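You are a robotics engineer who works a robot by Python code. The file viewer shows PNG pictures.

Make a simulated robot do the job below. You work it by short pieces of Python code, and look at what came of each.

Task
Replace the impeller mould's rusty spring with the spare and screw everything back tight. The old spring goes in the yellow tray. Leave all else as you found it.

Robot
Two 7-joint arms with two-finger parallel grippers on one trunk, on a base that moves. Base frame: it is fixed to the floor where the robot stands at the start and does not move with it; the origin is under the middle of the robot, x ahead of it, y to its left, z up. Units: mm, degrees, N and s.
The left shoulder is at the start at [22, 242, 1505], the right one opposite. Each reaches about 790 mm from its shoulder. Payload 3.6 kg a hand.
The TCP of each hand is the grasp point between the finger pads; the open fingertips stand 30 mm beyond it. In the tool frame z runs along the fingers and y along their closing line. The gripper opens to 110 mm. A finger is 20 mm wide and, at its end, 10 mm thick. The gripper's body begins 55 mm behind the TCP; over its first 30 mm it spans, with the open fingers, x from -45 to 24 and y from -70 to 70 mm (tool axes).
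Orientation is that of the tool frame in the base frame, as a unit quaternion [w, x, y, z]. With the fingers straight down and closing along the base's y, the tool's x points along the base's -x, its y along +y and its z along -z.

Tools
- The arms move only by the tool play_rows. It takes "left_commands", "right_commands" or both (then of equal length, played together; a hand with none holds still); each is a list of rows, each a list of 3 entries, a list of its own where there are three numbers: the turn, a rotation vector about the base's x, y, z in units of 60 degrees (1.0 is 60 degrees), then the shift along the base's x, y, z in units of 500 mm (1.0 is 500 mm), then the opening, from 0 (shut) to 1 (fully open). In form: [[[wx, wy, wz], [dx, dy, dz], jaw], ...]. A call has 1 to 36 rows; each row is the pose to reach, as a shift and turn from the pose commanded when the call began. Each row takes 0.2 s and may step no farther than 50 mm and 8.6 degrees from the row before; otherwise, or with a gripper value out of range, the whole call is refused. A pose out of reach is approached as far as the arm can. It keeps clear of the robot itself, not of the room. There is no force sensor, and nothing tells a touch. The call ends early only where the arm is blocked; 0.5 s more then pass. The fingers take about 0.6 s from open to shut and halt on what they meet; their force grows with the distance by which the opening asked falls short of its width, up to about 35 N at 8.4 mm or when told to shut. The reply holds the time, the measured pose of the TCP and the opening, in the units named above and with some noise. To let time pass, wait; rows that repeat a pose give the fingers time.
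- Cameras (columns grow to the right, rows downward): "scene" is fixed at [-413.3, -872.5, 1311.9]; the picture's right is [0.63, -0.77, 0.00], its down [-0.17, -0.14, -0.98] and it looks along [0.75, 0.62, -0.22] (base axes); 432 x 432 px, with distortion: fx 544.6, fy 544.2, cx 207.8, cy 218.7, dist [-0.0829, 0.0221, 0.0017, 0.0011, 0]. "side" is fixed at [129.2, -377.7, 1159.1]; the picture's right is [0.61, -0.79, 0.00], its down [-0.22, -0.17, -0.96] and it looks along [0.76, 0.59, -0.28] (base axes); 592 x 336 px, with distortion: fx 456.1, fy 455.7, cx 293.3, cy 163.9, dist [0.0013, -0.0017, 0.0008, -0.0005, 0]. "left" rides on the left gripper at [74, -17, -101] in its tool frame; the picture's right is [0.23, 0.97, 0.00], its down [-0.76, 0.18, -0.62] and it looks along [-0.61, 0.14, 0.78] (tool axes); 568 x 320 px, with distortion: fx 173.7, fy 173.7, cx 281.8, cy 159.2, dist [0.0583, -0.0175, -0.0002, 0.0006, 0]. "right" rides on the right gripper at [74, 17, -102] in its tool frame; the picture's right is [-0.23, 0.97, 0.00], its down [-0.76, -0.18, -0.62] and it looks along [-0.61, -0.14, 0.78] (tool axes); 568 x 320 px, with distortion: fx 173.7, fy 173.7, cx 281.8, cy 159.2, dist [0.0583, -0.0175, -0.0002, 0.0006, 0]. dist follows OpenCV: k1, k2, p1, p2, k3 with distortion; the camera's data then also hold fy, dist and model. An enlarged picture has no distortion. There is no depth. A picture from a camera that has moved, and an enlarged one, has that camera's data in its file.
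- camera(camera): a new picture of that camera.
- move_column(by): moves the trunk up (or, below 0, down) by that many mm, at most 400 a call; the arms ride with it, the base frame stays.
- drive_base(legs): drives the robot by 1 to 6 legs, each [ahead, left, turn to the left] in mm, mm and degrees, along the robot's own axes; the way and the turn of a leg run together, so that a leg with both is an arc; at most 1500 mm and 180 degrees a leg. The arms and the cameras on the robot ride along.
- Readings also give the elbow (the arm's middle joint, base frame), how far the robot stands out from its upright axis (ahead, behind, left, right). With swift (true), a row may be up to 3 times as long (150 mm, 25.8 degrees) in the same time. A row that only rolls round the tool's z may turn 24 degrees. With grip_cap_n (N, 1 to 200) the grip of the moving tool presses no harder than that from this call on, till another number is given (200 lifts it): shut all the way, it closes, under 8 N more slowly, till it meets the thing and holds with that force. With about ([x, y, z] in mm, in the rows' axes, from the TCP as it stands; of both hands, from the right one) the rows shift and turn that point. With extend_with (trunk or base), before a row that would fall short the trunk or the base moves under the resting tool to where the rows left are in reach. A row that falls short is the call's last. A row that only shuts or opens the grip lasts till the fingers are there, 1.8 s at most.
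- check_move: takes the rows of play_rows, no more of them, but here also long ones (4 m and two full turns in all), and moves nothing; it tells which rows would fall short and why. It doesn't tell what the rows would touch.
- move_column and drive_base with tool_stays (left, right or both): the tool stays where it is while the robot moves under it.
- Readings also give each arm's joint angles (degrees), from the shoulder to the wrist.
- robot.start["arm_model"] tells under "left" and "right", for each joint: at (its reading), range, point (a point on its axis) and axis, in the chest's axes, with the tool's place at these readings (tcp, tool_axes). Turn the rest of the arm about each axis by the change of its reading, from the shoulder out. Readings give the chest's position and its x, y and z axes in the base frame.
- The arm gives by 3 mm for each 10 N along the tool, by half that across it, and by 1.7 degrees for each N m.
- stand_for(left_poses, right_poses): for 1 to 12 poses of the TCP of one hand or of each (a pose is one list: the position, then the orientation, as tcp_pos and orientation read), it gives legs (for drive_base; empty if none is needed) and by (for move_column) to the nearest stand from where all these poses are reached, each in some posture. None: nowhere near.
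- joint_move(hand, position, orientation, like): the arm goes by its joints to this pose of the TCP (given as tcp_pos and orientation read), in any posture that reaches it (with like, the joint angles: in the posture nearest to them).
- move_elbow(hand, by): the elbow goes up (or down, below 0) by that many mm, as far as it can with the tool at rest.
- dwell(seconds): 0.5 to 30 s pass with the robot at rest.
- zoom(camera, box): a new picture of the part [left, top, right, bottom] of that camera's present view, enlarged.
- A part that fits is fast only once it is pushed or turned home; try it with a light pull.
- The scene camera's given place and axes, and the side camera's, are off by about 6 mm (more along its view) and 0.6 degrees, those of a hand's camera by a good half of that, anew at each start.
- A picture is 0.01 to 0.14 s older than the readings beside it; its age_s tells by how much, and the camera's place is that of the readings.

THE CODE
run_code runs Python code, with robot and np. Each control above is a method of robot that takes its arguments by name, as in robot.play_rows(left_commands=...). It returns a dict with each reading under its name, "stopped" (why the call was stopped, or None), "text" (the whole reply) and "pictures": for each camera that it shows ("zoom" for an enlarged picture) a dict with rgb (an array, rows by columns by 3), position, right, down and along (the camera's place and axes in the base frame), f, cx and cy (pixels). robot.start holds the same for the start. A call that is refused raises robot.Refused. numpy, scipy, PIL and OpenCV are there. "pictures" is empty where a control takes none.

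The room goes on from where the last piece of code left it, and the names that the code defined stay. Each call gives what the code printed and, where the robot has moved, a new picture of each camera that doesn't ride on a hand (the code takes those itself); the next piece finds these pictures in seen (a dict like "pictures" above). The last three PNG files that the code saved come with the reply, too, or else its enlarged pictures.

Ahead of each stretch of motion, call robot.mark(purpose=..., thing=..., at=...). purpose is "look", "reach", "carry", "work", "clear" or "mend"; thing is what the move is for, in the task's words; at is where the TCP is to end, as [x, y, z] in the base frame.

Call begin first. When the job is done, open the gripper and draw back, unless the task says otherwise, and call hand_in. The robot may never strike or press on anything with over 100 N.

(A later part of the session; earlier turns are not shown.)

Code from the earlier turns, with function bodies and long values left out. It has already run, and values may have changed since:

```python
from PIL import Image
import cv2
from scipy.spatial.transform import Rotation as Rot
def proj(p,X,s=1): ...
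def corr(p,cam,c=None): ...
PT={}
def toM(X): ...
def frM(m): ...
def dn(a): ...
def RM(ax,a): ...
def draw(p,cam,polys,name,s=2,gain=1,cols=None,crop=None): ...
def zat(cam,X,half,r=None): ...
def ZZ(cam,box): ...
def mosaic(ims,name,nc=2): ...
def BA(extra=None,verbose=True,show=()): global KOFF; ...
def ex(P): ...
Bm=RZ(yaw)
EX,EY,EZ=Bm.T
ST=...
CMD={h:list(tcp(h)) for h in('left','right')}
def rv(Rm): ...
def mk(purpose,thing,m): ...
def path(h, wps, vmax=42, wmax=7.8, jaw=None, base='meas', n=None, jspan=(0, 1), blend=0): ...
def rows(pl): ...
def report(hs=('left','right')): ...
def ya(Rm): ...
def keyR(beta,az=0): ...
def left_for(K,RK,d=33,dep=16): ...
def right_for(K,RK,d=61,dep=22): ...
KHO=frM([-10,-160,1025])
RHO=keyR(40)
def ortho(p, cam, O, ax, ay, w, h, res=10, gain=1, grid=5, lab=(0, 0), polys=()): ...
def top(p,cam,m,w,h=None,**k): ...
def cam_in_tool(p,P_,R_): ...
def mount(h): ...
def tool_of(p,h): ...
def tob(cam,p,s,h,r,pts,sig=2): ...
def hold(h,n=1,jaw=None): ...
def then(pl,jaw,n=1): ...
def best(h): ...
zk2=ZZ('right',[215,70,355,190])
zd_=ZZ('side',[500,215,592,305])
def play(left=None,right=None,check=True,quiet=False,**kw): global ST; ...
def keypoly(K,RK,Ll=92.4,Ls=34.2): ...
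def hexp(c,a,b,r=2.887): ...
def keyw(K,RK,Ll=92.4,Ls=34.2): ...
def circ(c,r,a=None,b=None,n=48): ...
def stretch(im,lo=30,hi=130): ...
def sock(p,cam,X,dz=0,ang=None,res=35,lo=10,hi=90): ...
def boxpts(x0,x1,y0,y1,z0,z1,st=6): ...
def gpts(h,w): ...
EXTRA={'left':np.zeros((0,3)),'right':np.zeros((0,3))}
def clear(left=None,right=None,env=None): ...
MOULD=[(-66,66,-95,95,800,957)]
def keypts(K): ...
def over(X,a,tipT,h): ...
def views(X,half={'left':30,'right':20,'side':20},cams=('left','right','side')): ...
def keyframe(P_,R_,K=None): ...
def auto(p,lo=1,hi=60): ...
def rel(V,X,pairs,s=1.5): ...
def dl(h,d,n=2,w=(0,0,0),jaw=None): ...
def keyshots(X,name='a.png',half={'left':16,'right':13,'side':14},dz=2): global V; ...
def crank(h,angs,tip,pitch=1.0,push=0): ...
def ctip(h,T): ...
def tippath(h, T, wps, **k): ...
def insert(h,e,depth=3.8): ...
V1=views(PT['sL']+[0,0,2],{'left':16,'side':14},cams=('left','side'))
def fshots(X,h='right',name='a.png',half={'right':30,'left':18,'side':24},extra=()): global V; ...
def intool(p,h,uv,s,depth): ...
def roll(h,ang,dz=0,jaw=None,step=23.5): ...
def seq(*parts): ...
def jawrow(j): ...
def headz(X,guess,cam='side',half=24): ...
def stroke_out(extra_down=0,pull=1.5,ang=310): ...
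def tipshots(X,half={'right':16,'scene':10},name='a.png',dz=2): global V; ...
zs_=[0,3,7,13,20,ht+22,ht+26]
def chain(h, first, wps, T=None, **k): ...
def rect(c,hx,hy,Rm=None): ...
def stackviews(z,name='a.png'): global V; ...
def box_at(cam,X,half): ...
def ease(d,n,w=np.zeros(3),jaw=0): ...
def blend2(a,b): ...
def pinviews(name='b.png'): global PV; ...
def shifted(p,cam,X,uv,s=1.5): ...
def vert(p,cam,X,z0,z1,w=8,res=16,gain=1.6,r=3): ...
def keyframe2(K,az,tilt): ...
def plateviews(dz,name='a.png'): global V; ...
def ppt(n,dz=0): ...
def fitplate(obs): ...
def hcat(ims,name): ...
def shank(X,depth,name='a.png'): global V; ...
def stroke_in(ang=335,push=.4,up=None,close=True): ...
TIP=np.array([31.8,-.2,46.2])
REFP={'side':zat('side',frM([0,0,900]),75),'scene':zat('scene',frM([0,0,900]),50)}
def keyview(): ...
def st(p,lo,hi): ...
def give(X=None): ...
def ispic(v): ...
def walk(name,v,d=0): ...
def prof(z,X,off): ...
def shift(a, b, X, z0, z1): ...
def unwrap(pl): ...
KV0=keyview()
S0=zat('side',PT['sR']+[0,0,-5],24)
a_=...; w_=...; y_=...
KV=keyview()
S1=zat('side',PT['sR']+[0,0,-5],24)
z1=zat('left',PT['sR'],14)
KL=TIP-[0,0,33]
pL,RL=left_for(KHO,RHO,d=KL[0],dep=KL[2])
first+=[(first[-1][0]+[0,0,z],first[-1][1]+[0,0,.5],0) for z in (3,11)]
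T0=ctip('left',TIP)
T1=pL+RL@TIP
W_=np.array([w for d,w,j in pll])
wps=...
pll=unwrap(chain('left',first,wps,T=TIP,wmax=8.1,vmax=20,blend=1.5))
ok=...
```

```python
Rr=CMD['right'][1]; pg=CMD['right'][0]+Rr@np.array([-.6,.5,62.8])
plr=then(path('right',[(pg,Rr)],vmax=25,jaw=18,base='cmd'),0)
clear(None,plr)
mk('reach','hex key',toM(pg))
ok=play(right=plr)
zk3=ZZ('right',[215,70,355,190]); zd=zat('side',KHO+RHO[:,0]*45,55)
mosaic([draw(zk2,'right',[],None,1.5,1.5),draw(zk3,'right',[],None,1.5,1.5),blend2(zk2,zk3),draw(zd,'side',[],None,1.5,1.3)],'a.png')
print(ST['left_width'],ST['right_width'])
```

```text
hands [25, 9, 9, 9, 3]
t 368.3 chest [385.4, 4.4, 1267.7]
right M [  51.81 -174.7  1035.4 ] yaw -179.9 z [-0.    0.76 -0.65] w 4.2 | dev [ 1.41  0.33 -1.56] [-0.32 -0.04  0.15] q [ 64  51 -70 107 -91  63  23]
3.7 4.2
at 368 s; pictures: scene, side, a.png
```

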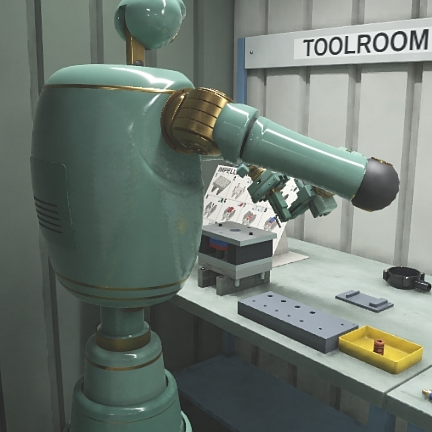

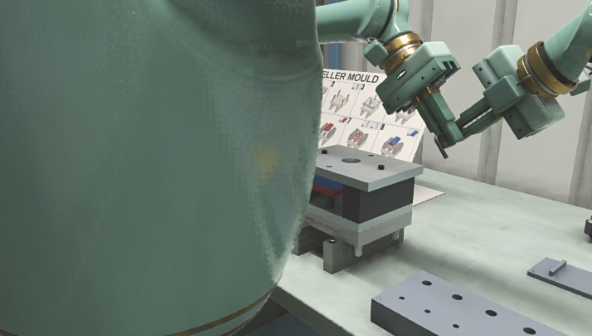

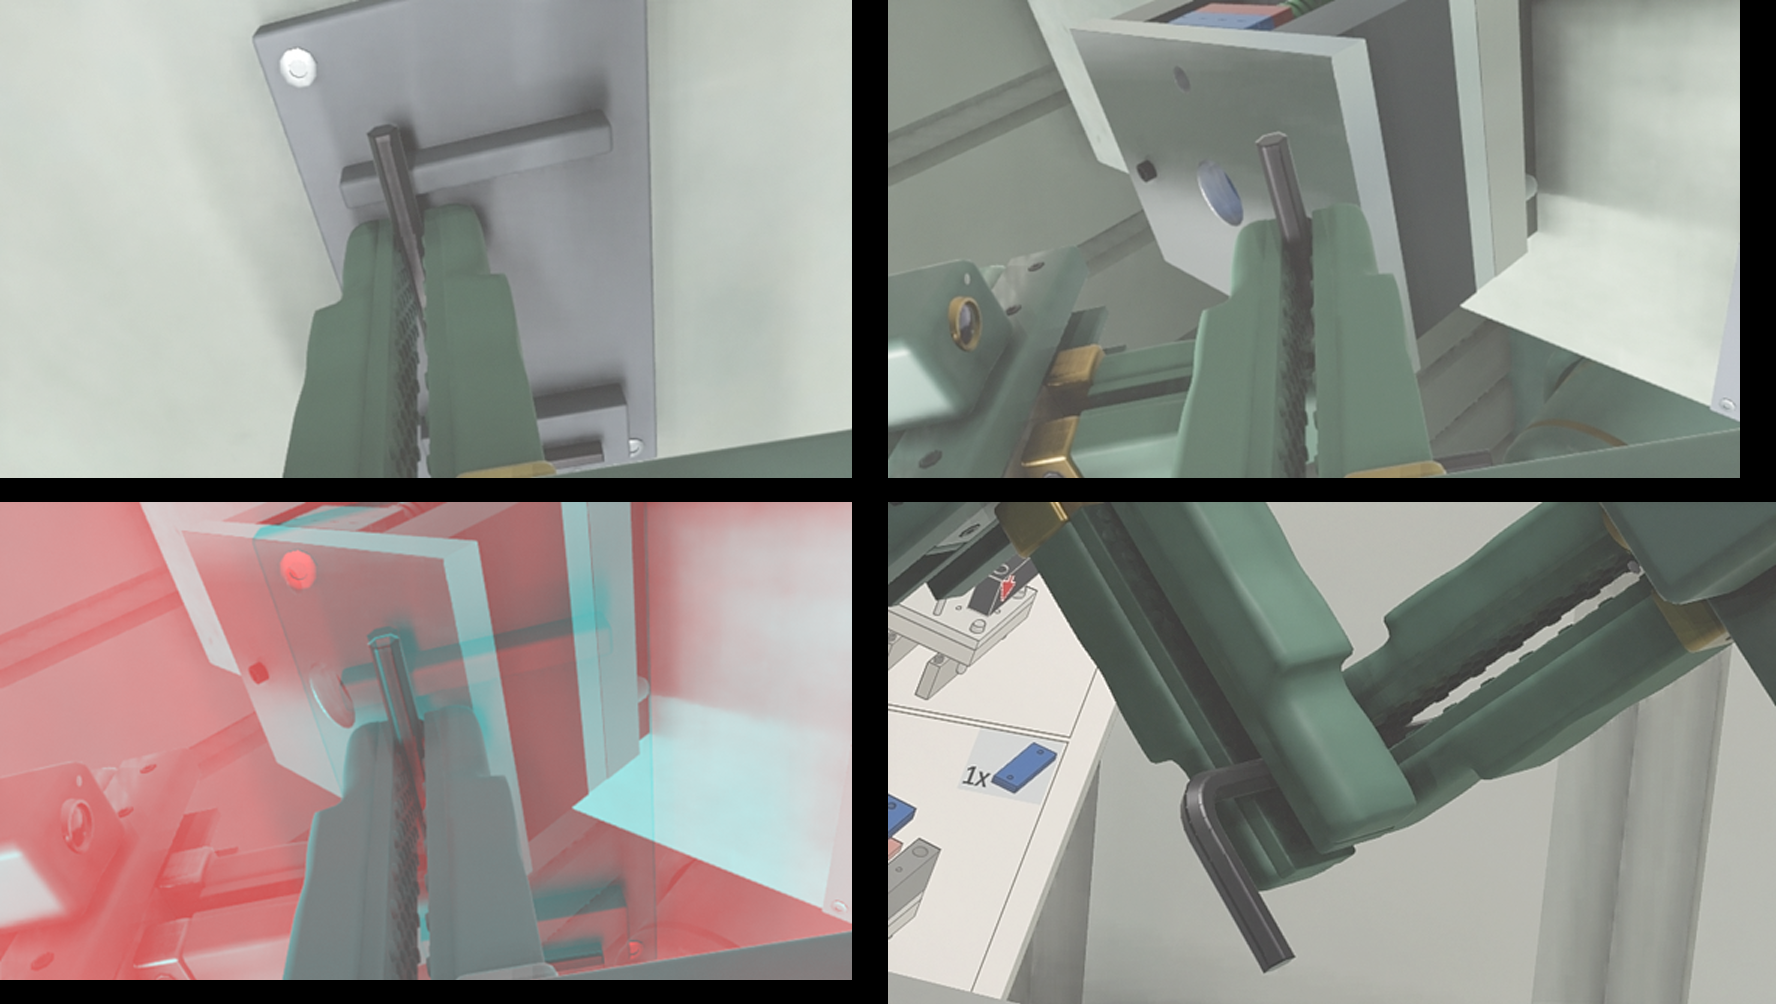

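```python
EXTRA['left']=np.zeros((0,3))
EXTRA['right']=np.r_[np.linspace([-61,0,22],[31,0,22],20),np.linspace([-61,0,22],[-61,33,22],8)]
RLc=CMD['left'][1]; pb=CMD['left'][0]-RLc[:,2]*60; pe=CMD['left'][0]-RLc[:,2]*125+EY*25
pll=jawrow(22)+path('left',[(pb,RLc),(pe,RLc)],base='cmd',jaw=70,jspan=(.4,1),blend=.5)
pll=[(d,w,max(j,22)) for d,w,j in pll]
plr=path('right',[(frM([154.6,-294.5,890]),dn(-90)),(frM([154.6,-294.5,858]),dn(-90))],base='cmd',blend=1)
clear(pll,None,MOULD)
mk('clear','hex key',toM(pe))
ok=play(left=pll)
clear(None,plr,MOULD)
if ok and ST['right_width']>3.5:
    mk('carry','hex key',[154.6,-294.5,842])
    ok=play(right=plr)
    zk4=ZZ('right',[215,70,355,190]); zs4=zat('scene',frM([160,-310,825]),40); zd4=ZZ('side',[500,215,592,305])
    mosaic([draw(zk2,'right',[],None,1.5,1.5),draw(zk4,'right',[],None,1.5,1.5),draw(zs4,'scene',[],None,1.3,1.3),draw(zd4,'side',[],None,1.5,1.3)],'a.png')
```

```text
hands [8, 9, 24, 58, 72, 78]
room [71, 74, 83, 83, 83, 83]
t 370.1 chest [385.4, 4.5, 1267.7]
left M [  21.34  -46.93 1130.  ] yaw 0.1 z [ 0.   -0.64 -0.77] w 69.8 | dev [-0.46 -0.76 -0.87] [-0.1  -0.11  0.1 ] q [ 84  37 -76 114 115 -72  95]
hands [83, 93, 104, 114, 124, 135, 145, 155, 164, 174, 177, 177, 174, 174, 178]
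room [82, 81, 82, 87, 94, 105, 116, 122, 122, 122, 122, 122, 122, 122, 122]
t 373.5 chest [385.6, 4.5, 1267.7]
right M [ 155.02 -292.69  855.  ] yaw -89.9 z [ 0.01  0.01 -1.  ] w 4.2 | dev [ 0.42  1.81 -3.  ] [ 0.36 -0.29  0.1 ] q [  76   29 -101   64 -118   76  -74]
at 374 s; pictures: scene, side, a.png
```

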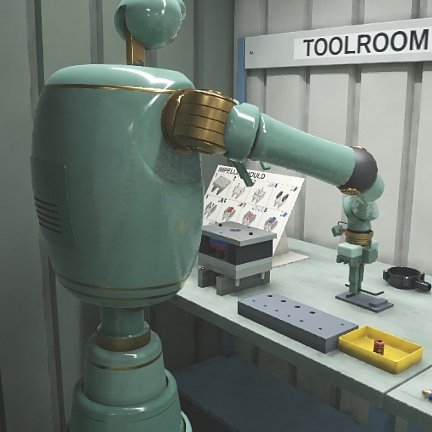

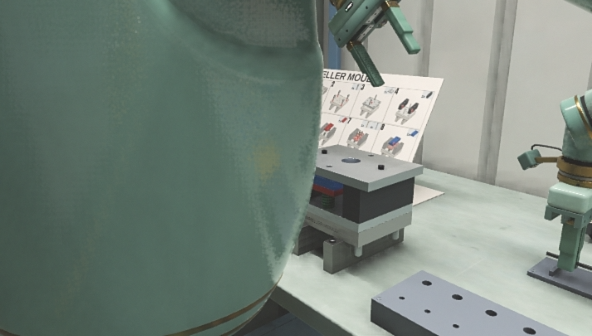

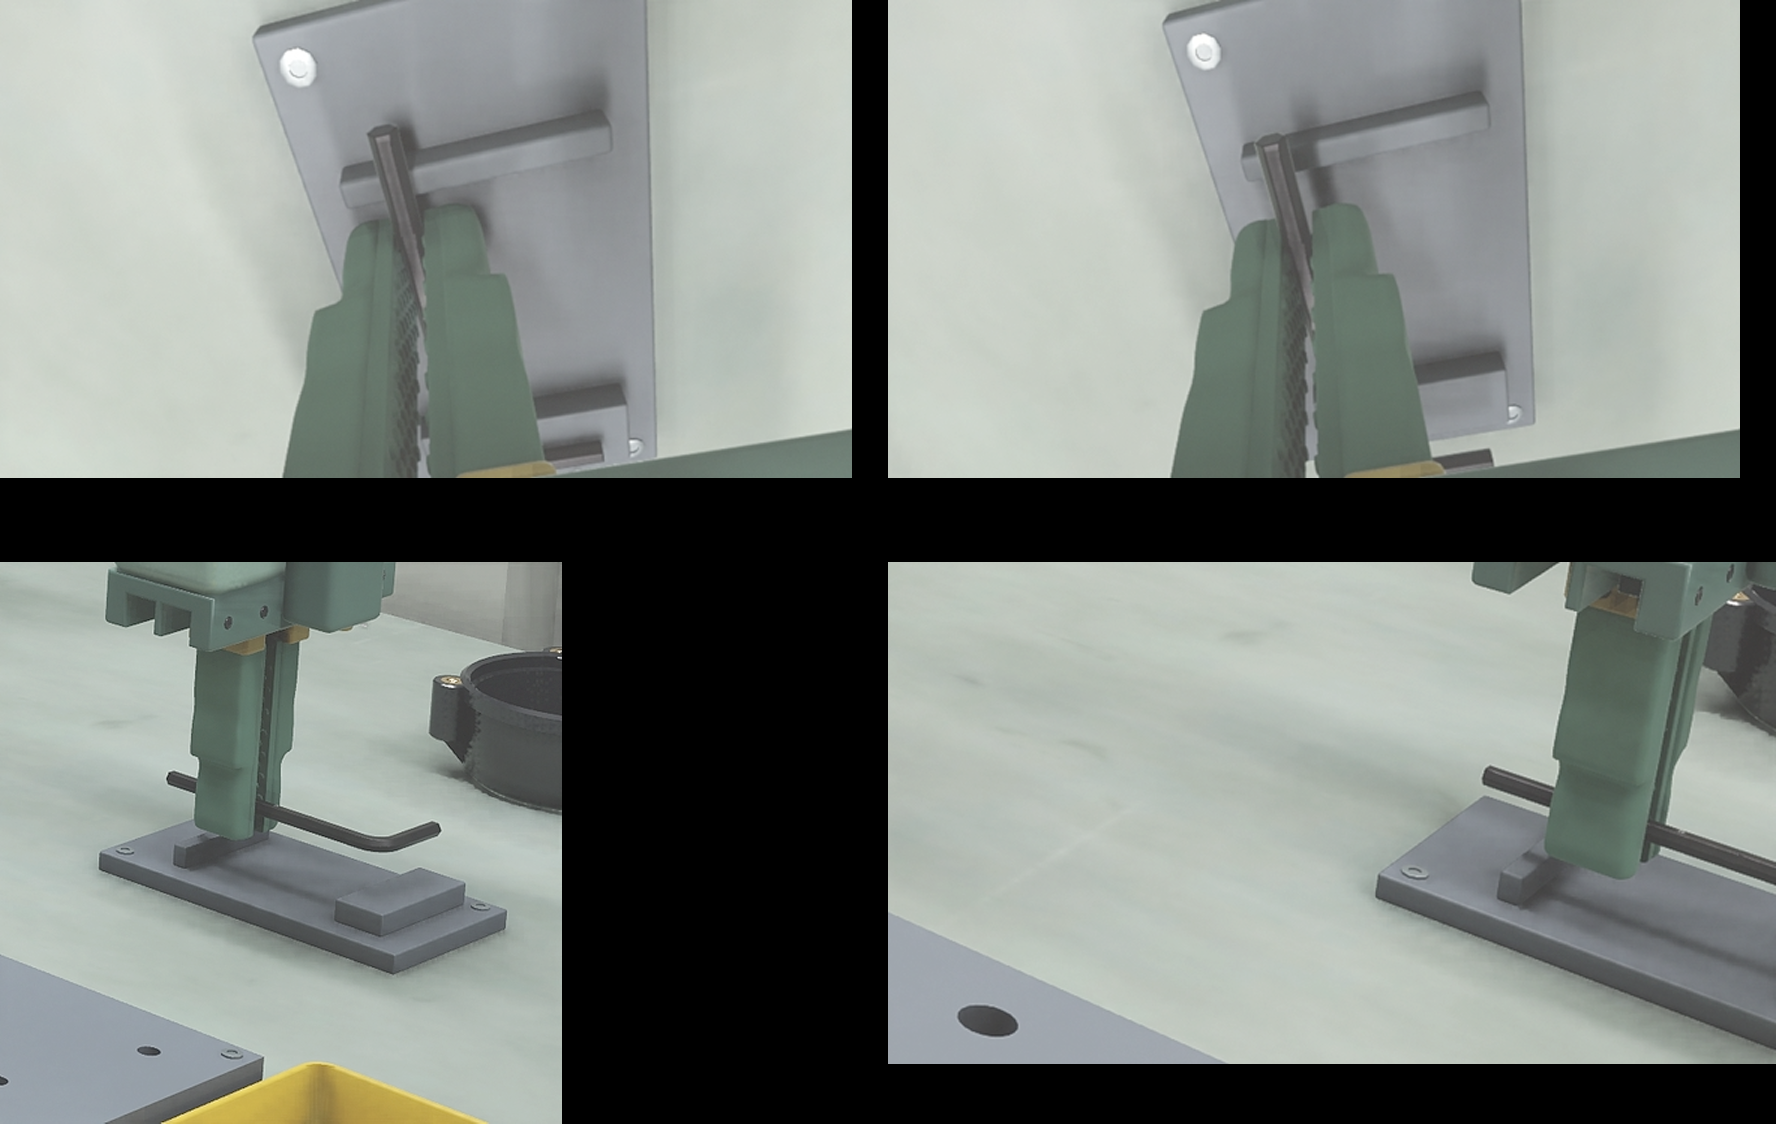

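```python
print(toM(tool_of(zk2,'right')[0]),toM(tool_of(zk4,'right')[0]))
zs5=zat('scene',PT['keyend']+[0,-30,10],40)
print(zs_['f'],zs5['f'],zs_['cx'],zs5['cx'],zs_['cy'],zs5['cy'],zd_['f'],zd4['f'])
Ke=PT['keyend']; print(toM(Ke),toM(PT['keytip']))
b1=blend2(zs_,zs5); b2=blend2(zd_,zd4)
for im,z__,c in((b1,zs5,'scene'),(b2,zd4,'side')):
    q=corr(z__,c)
    for X in (Ke,PT['keytip']):
        for dz in (0,10,15,20):
            u,v=proj(q,X+[0,0,dz],1.5)[0]; cv2.drawMarker(im,(int(round(u)),int(round(v))),(255,255,0),cv2.MARKER_CROSS,7,1)
hcat([b1,b2],'a.png')
```

```text
[ 154.53 -292.91  842.54] [ 154.98 -291.73  857.34]
Traceback (most recent call last):
  File "code129", line 3, in <module>
    print(zs_['f'],zs5['f'],zs_['cx'],zs5['cx'],zs_['cy'],zs5['cy'],zd_['f'],zd4['f'])
          ~~~^^^^^
TypeError: list indices must be integers or slices, not str
at 374 s; pictures: 1176_zoom.png
```

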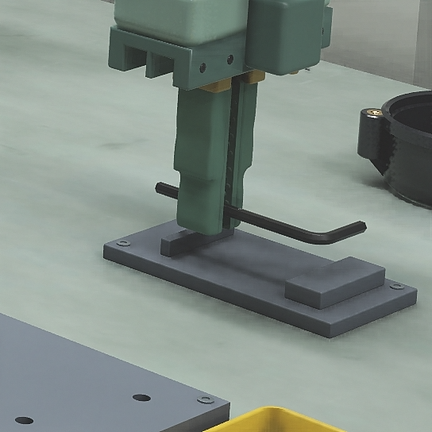

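```python
Ke=PT['keyend']; Kt=PT['keytip']; print(toM(Ke),toM(Kt))
zs6=zat('scene',frM([165,-320,828]),36); zd6=ZZ('side',[520,225,592,285])
ims=[]
for z__,c,s in((zs6,'scene',2.2),(zd6,'side',1.5)):
    ims.append(draw(z__,c,[(X+[0,0,dz])[None] for X in (Ke,Kt) for dz in (0,10,15,20)],None,s,1.4))
hcat(ims,'a.png')
try: Image.fromarray(blend2(zd_,zd4)).save('b.png'); print(zd_['f'],zd4['f'])
except Exception as ex_: print(ex_)
```

```text
[ 154.52 -263.07  819.75] [ 188.82 -355.25  819.69]
1693.1 1693.1
at 374 s; pictures: a.png, b.png
```

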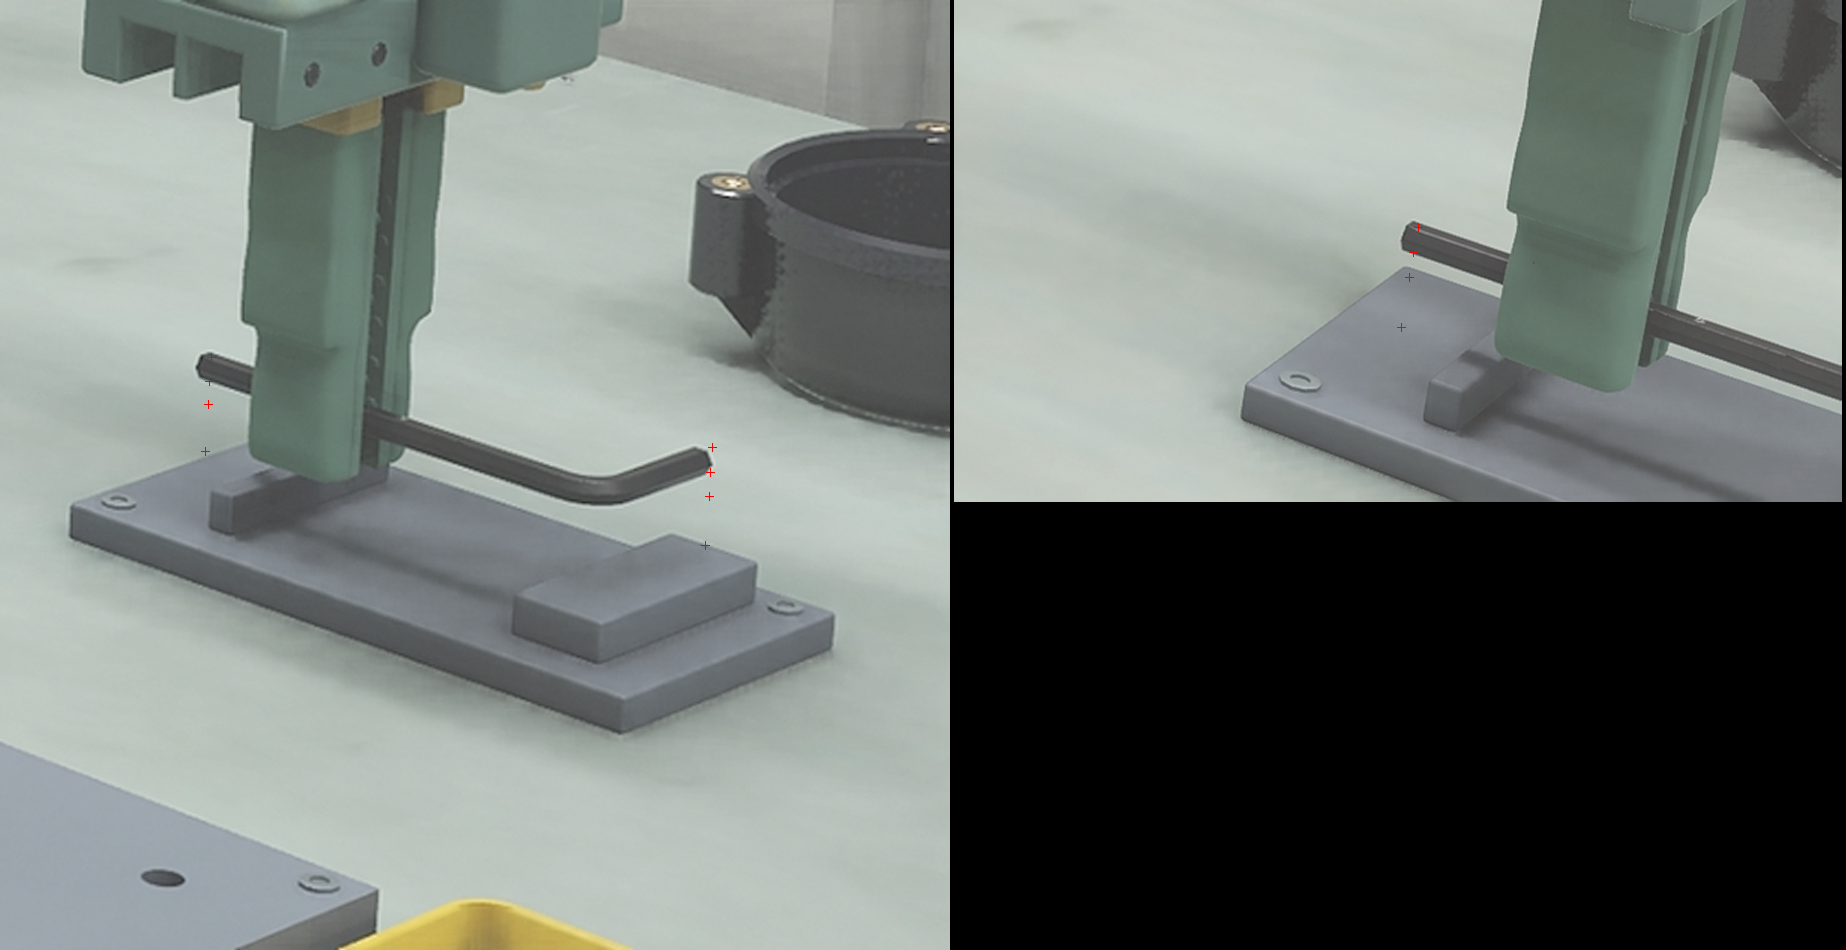

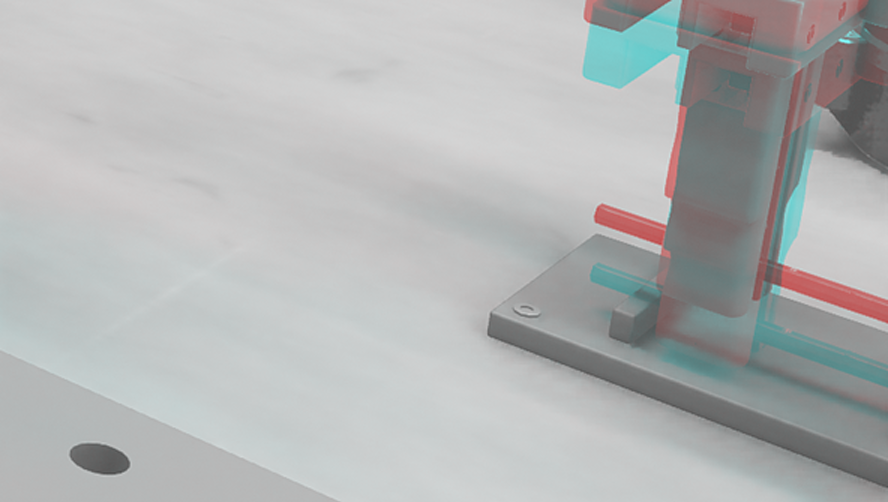

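```python
mk('carry','hex key',toM(CMD['right'][0])+[0,-.8,-17.4])
ok=play(right=[(Bm@np.array([0,-.8,-10.]),np.zeros(3),0),(Bm@np.array([0,-.8,-15.]),np.zeros(3),0),(Bm@np.array([0,-.8,-17.4]),np.zeros(3),0)])
zs6=zat('scene',frM([165,-320,828]),36); zd4=ZZ('side',[500,215,592,305])
hcat([draw(zs6,'scene',[X[None] for X in (Ke,Kt)],None,2.2,1.4),blend2(zd_,zd4)],'a.png')
```

```text
t 374.4 chest [385.6, 4.5, 1267.7]
right M [ 153.85 -294.46  839.1 ] yaw -89.9 z [ 0.    0.01 -1.  ] w 4.2 | dev [-0.75  0.84 -1.5 ] [ 0.27 -0.22  0.1 ] q [  74   28 -101   61 -117   74  -75]
at 374 s; pictures: scene, side, a.png
```

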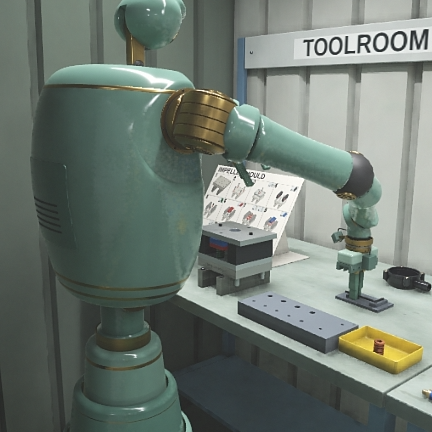

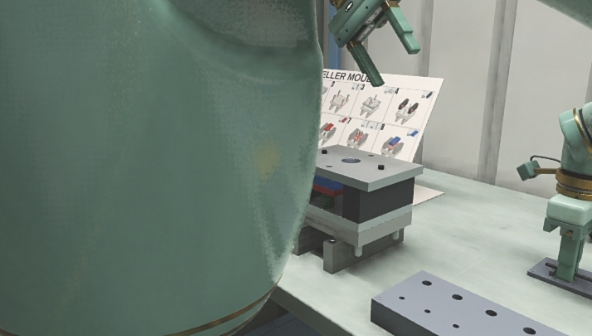

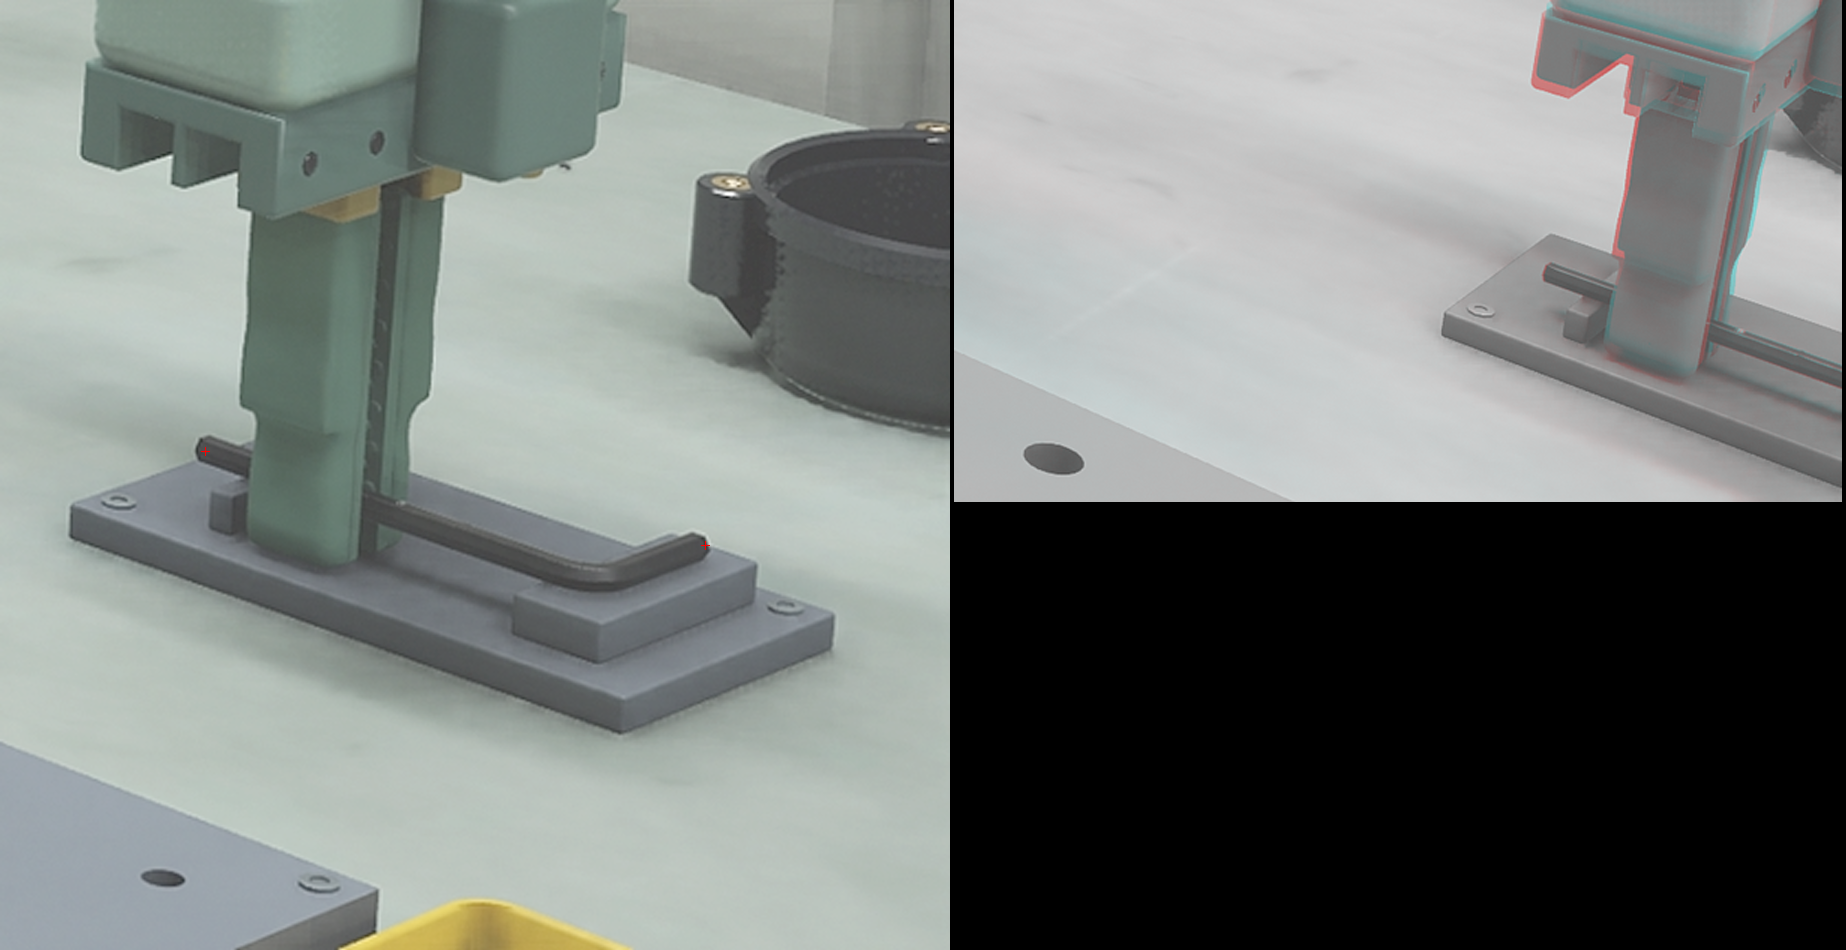

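```python
EXTRA['right']=np.zeros((0,3))
pe=frM([130,-295,990])
plr=jawrow(20)+[(d,w,max(j,20)) for d,w,j in path('right',[(CMD['right'][0]+[0,0,45],dn(-90)),(pe,dn(-90))],base='cmd',jaw=70,jspan=(.35,1),blend=.5)]
clear(None,plr,MOULD)
mk('clear','hex key',toM(pe))
ok=play(right=plr)
F={'key':zat('scene',frM([165,-320,828]),36),'tray':zat('scene',frM([-55,-510,820]),50),'mould':zat('side',frM([0,0,900]),85),'mould2':zat('scene',frM([0,0,890]),50)}
mosaic([draw(F['key'],'scene',[X[None] for X in (Ke,Kt)],None,1.5,1.4),draw(F['tray'],'scene',[],None,1.5,1.2),draw(F['mould'],'side',[],None,1.5,1.3),draw(F['mould2'],'scene',[],None,1.5,1.3)],'a.png')
print('heads',headz(PT['sL'],0)[0],headz(PT['sR'],0)[0])
s0=robot.start['pictures']; sn={c:robot.camera(camera=c)['pictures'][c] for c in('scene','side')}
hcat([blend2(s0['scene'],sn['scene']),blend2(s0['side'],sn['side'])],'b.png')
```

```text
hands [184, 178, 172, 160, 141, 135]
room [122, 122, 122, 122, 122, 122]
t 376.5 chest [385.4, 4.5, 1267.7]
right M [ 126.84 -295.2   989.1 ] yaw -89.9 z [ 0.01  0.01 -1.  ] w 69.5 | dev [-3.16 -0.2  -0.9 ] [ 0.28 -0.38  0.1 ] q [  92   40 -102   88 -118   90  -69]
heads 3.999999999999929 -0.15000000000013003
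at 376 s; pictures: scene, side, a.png, b.png
```

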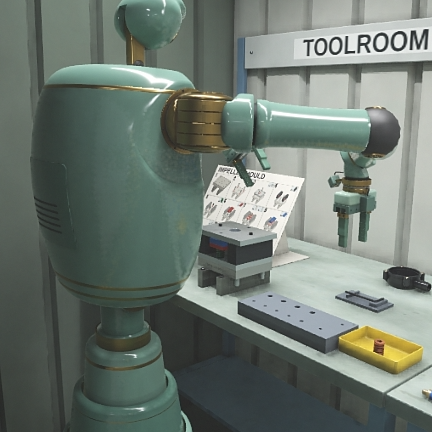

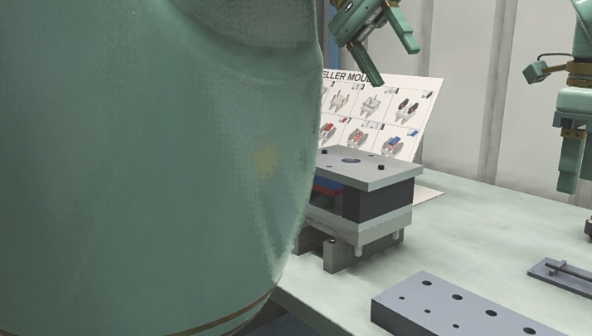

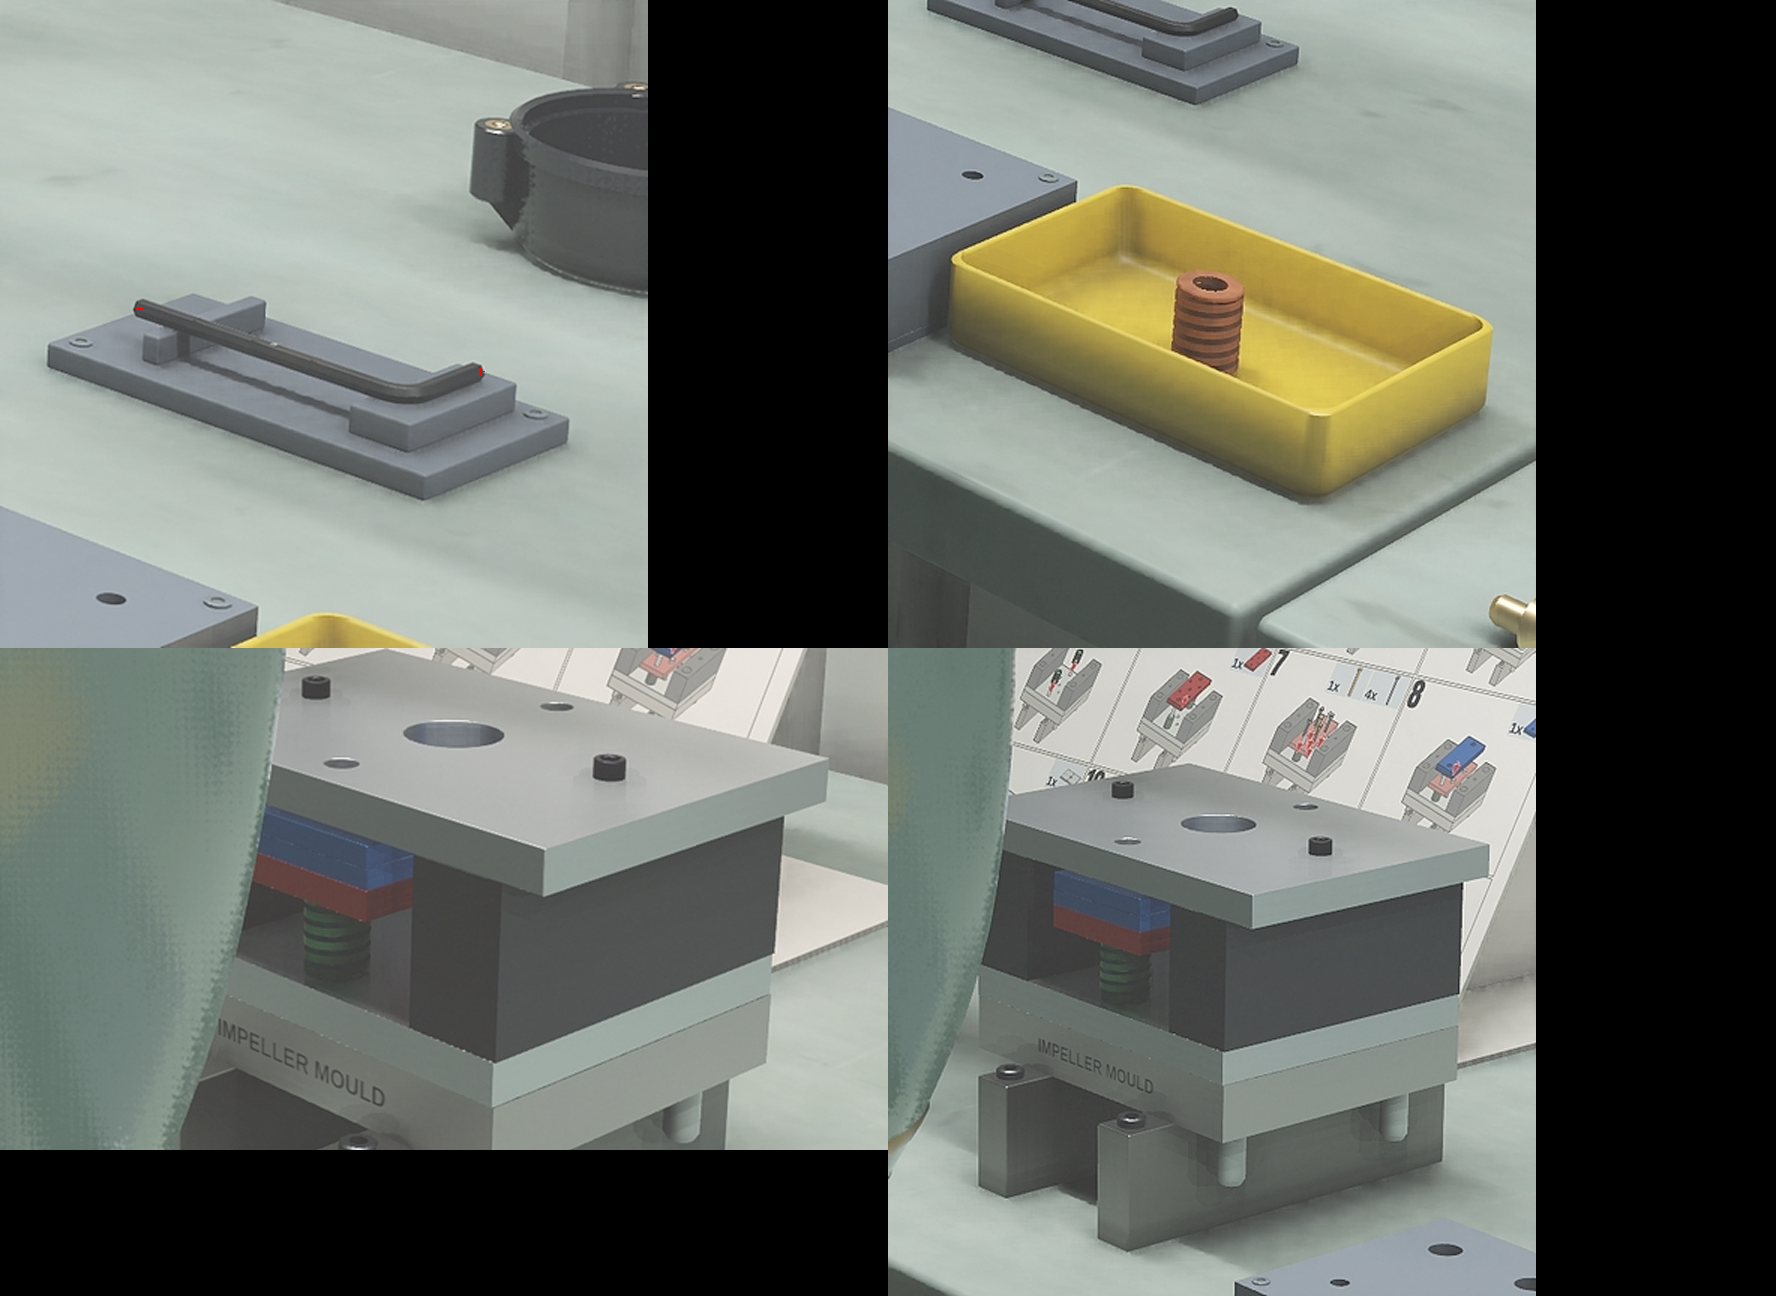

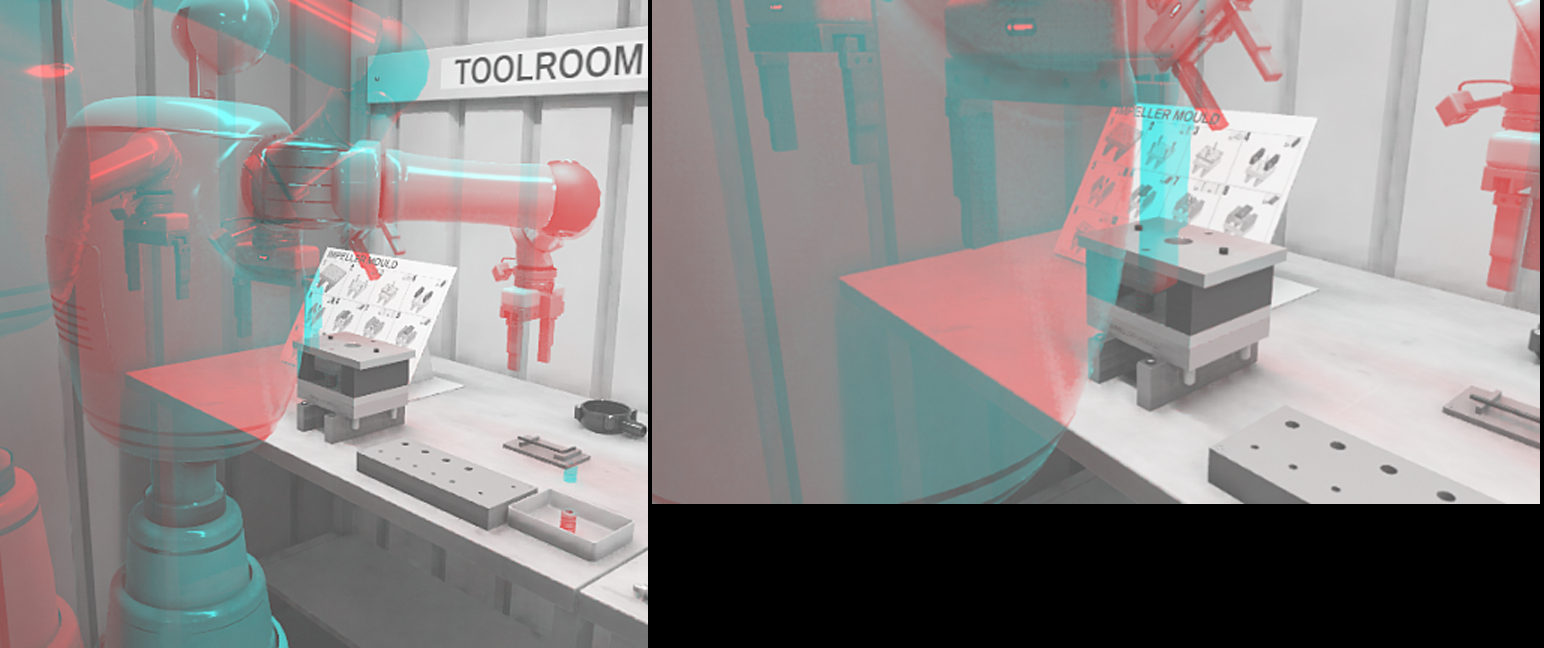

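```python
nowL=zat('side',PT['sL']+[0,0,2],14); nowR=zat('side',PT['sR']+[0,0,2],14)
print('left first',prof(V1['side'],PT['sL'],[3.6,3.8,4.0,4.2,-3.6,-3.8,-4.0,-4.2]),'now',prof(nowL,PT['sL'],[3.6,3.8,4.0,4.2,-3.6,-3.8,-4.0,-4.2]))
hcat([blend2(V1['side'],nowL),cv2.resize(nowR['rgb'],None,fx=1.5,fy=1.5,interpolation=cv2.INTER_CUBIC)],'a.png')
print(ST['left_width'],ST['right_width'])
```

```text
left first [ 0.59 -6.72] now [ 0.5  -6.67]
69.8 69.5
at 376 s; pictures: a.png
```

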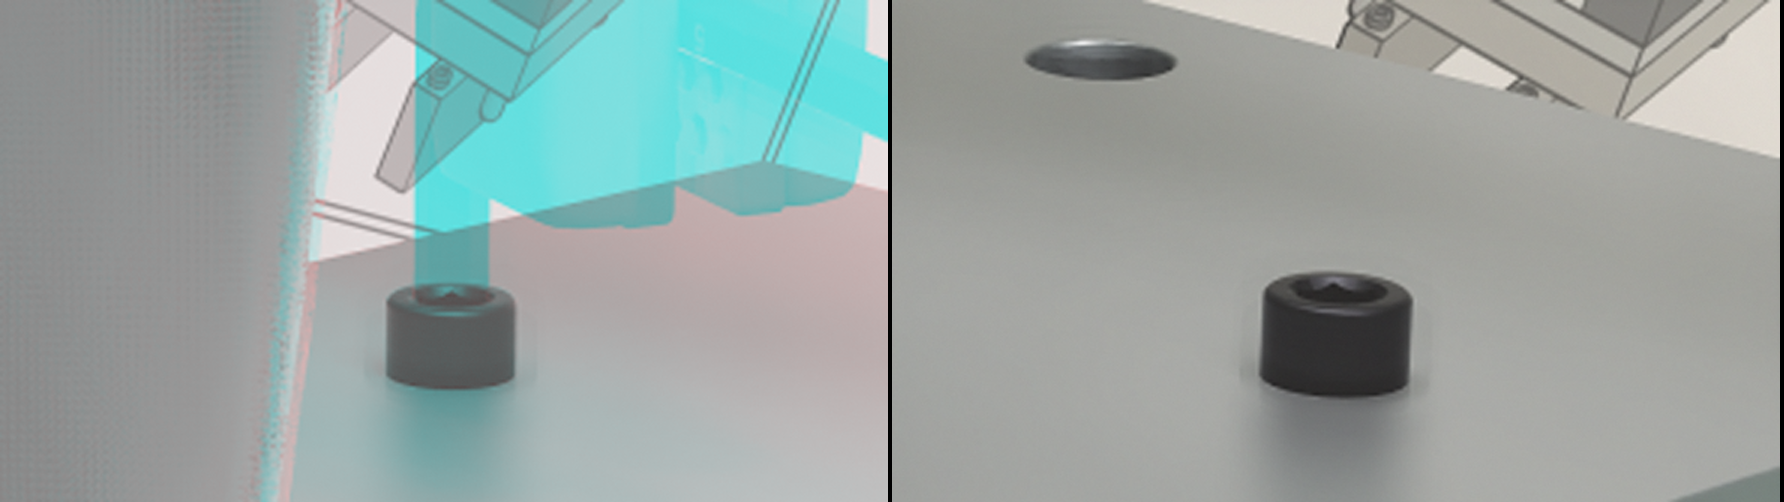

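Request:
hand_in()

```text
Handed in.
```

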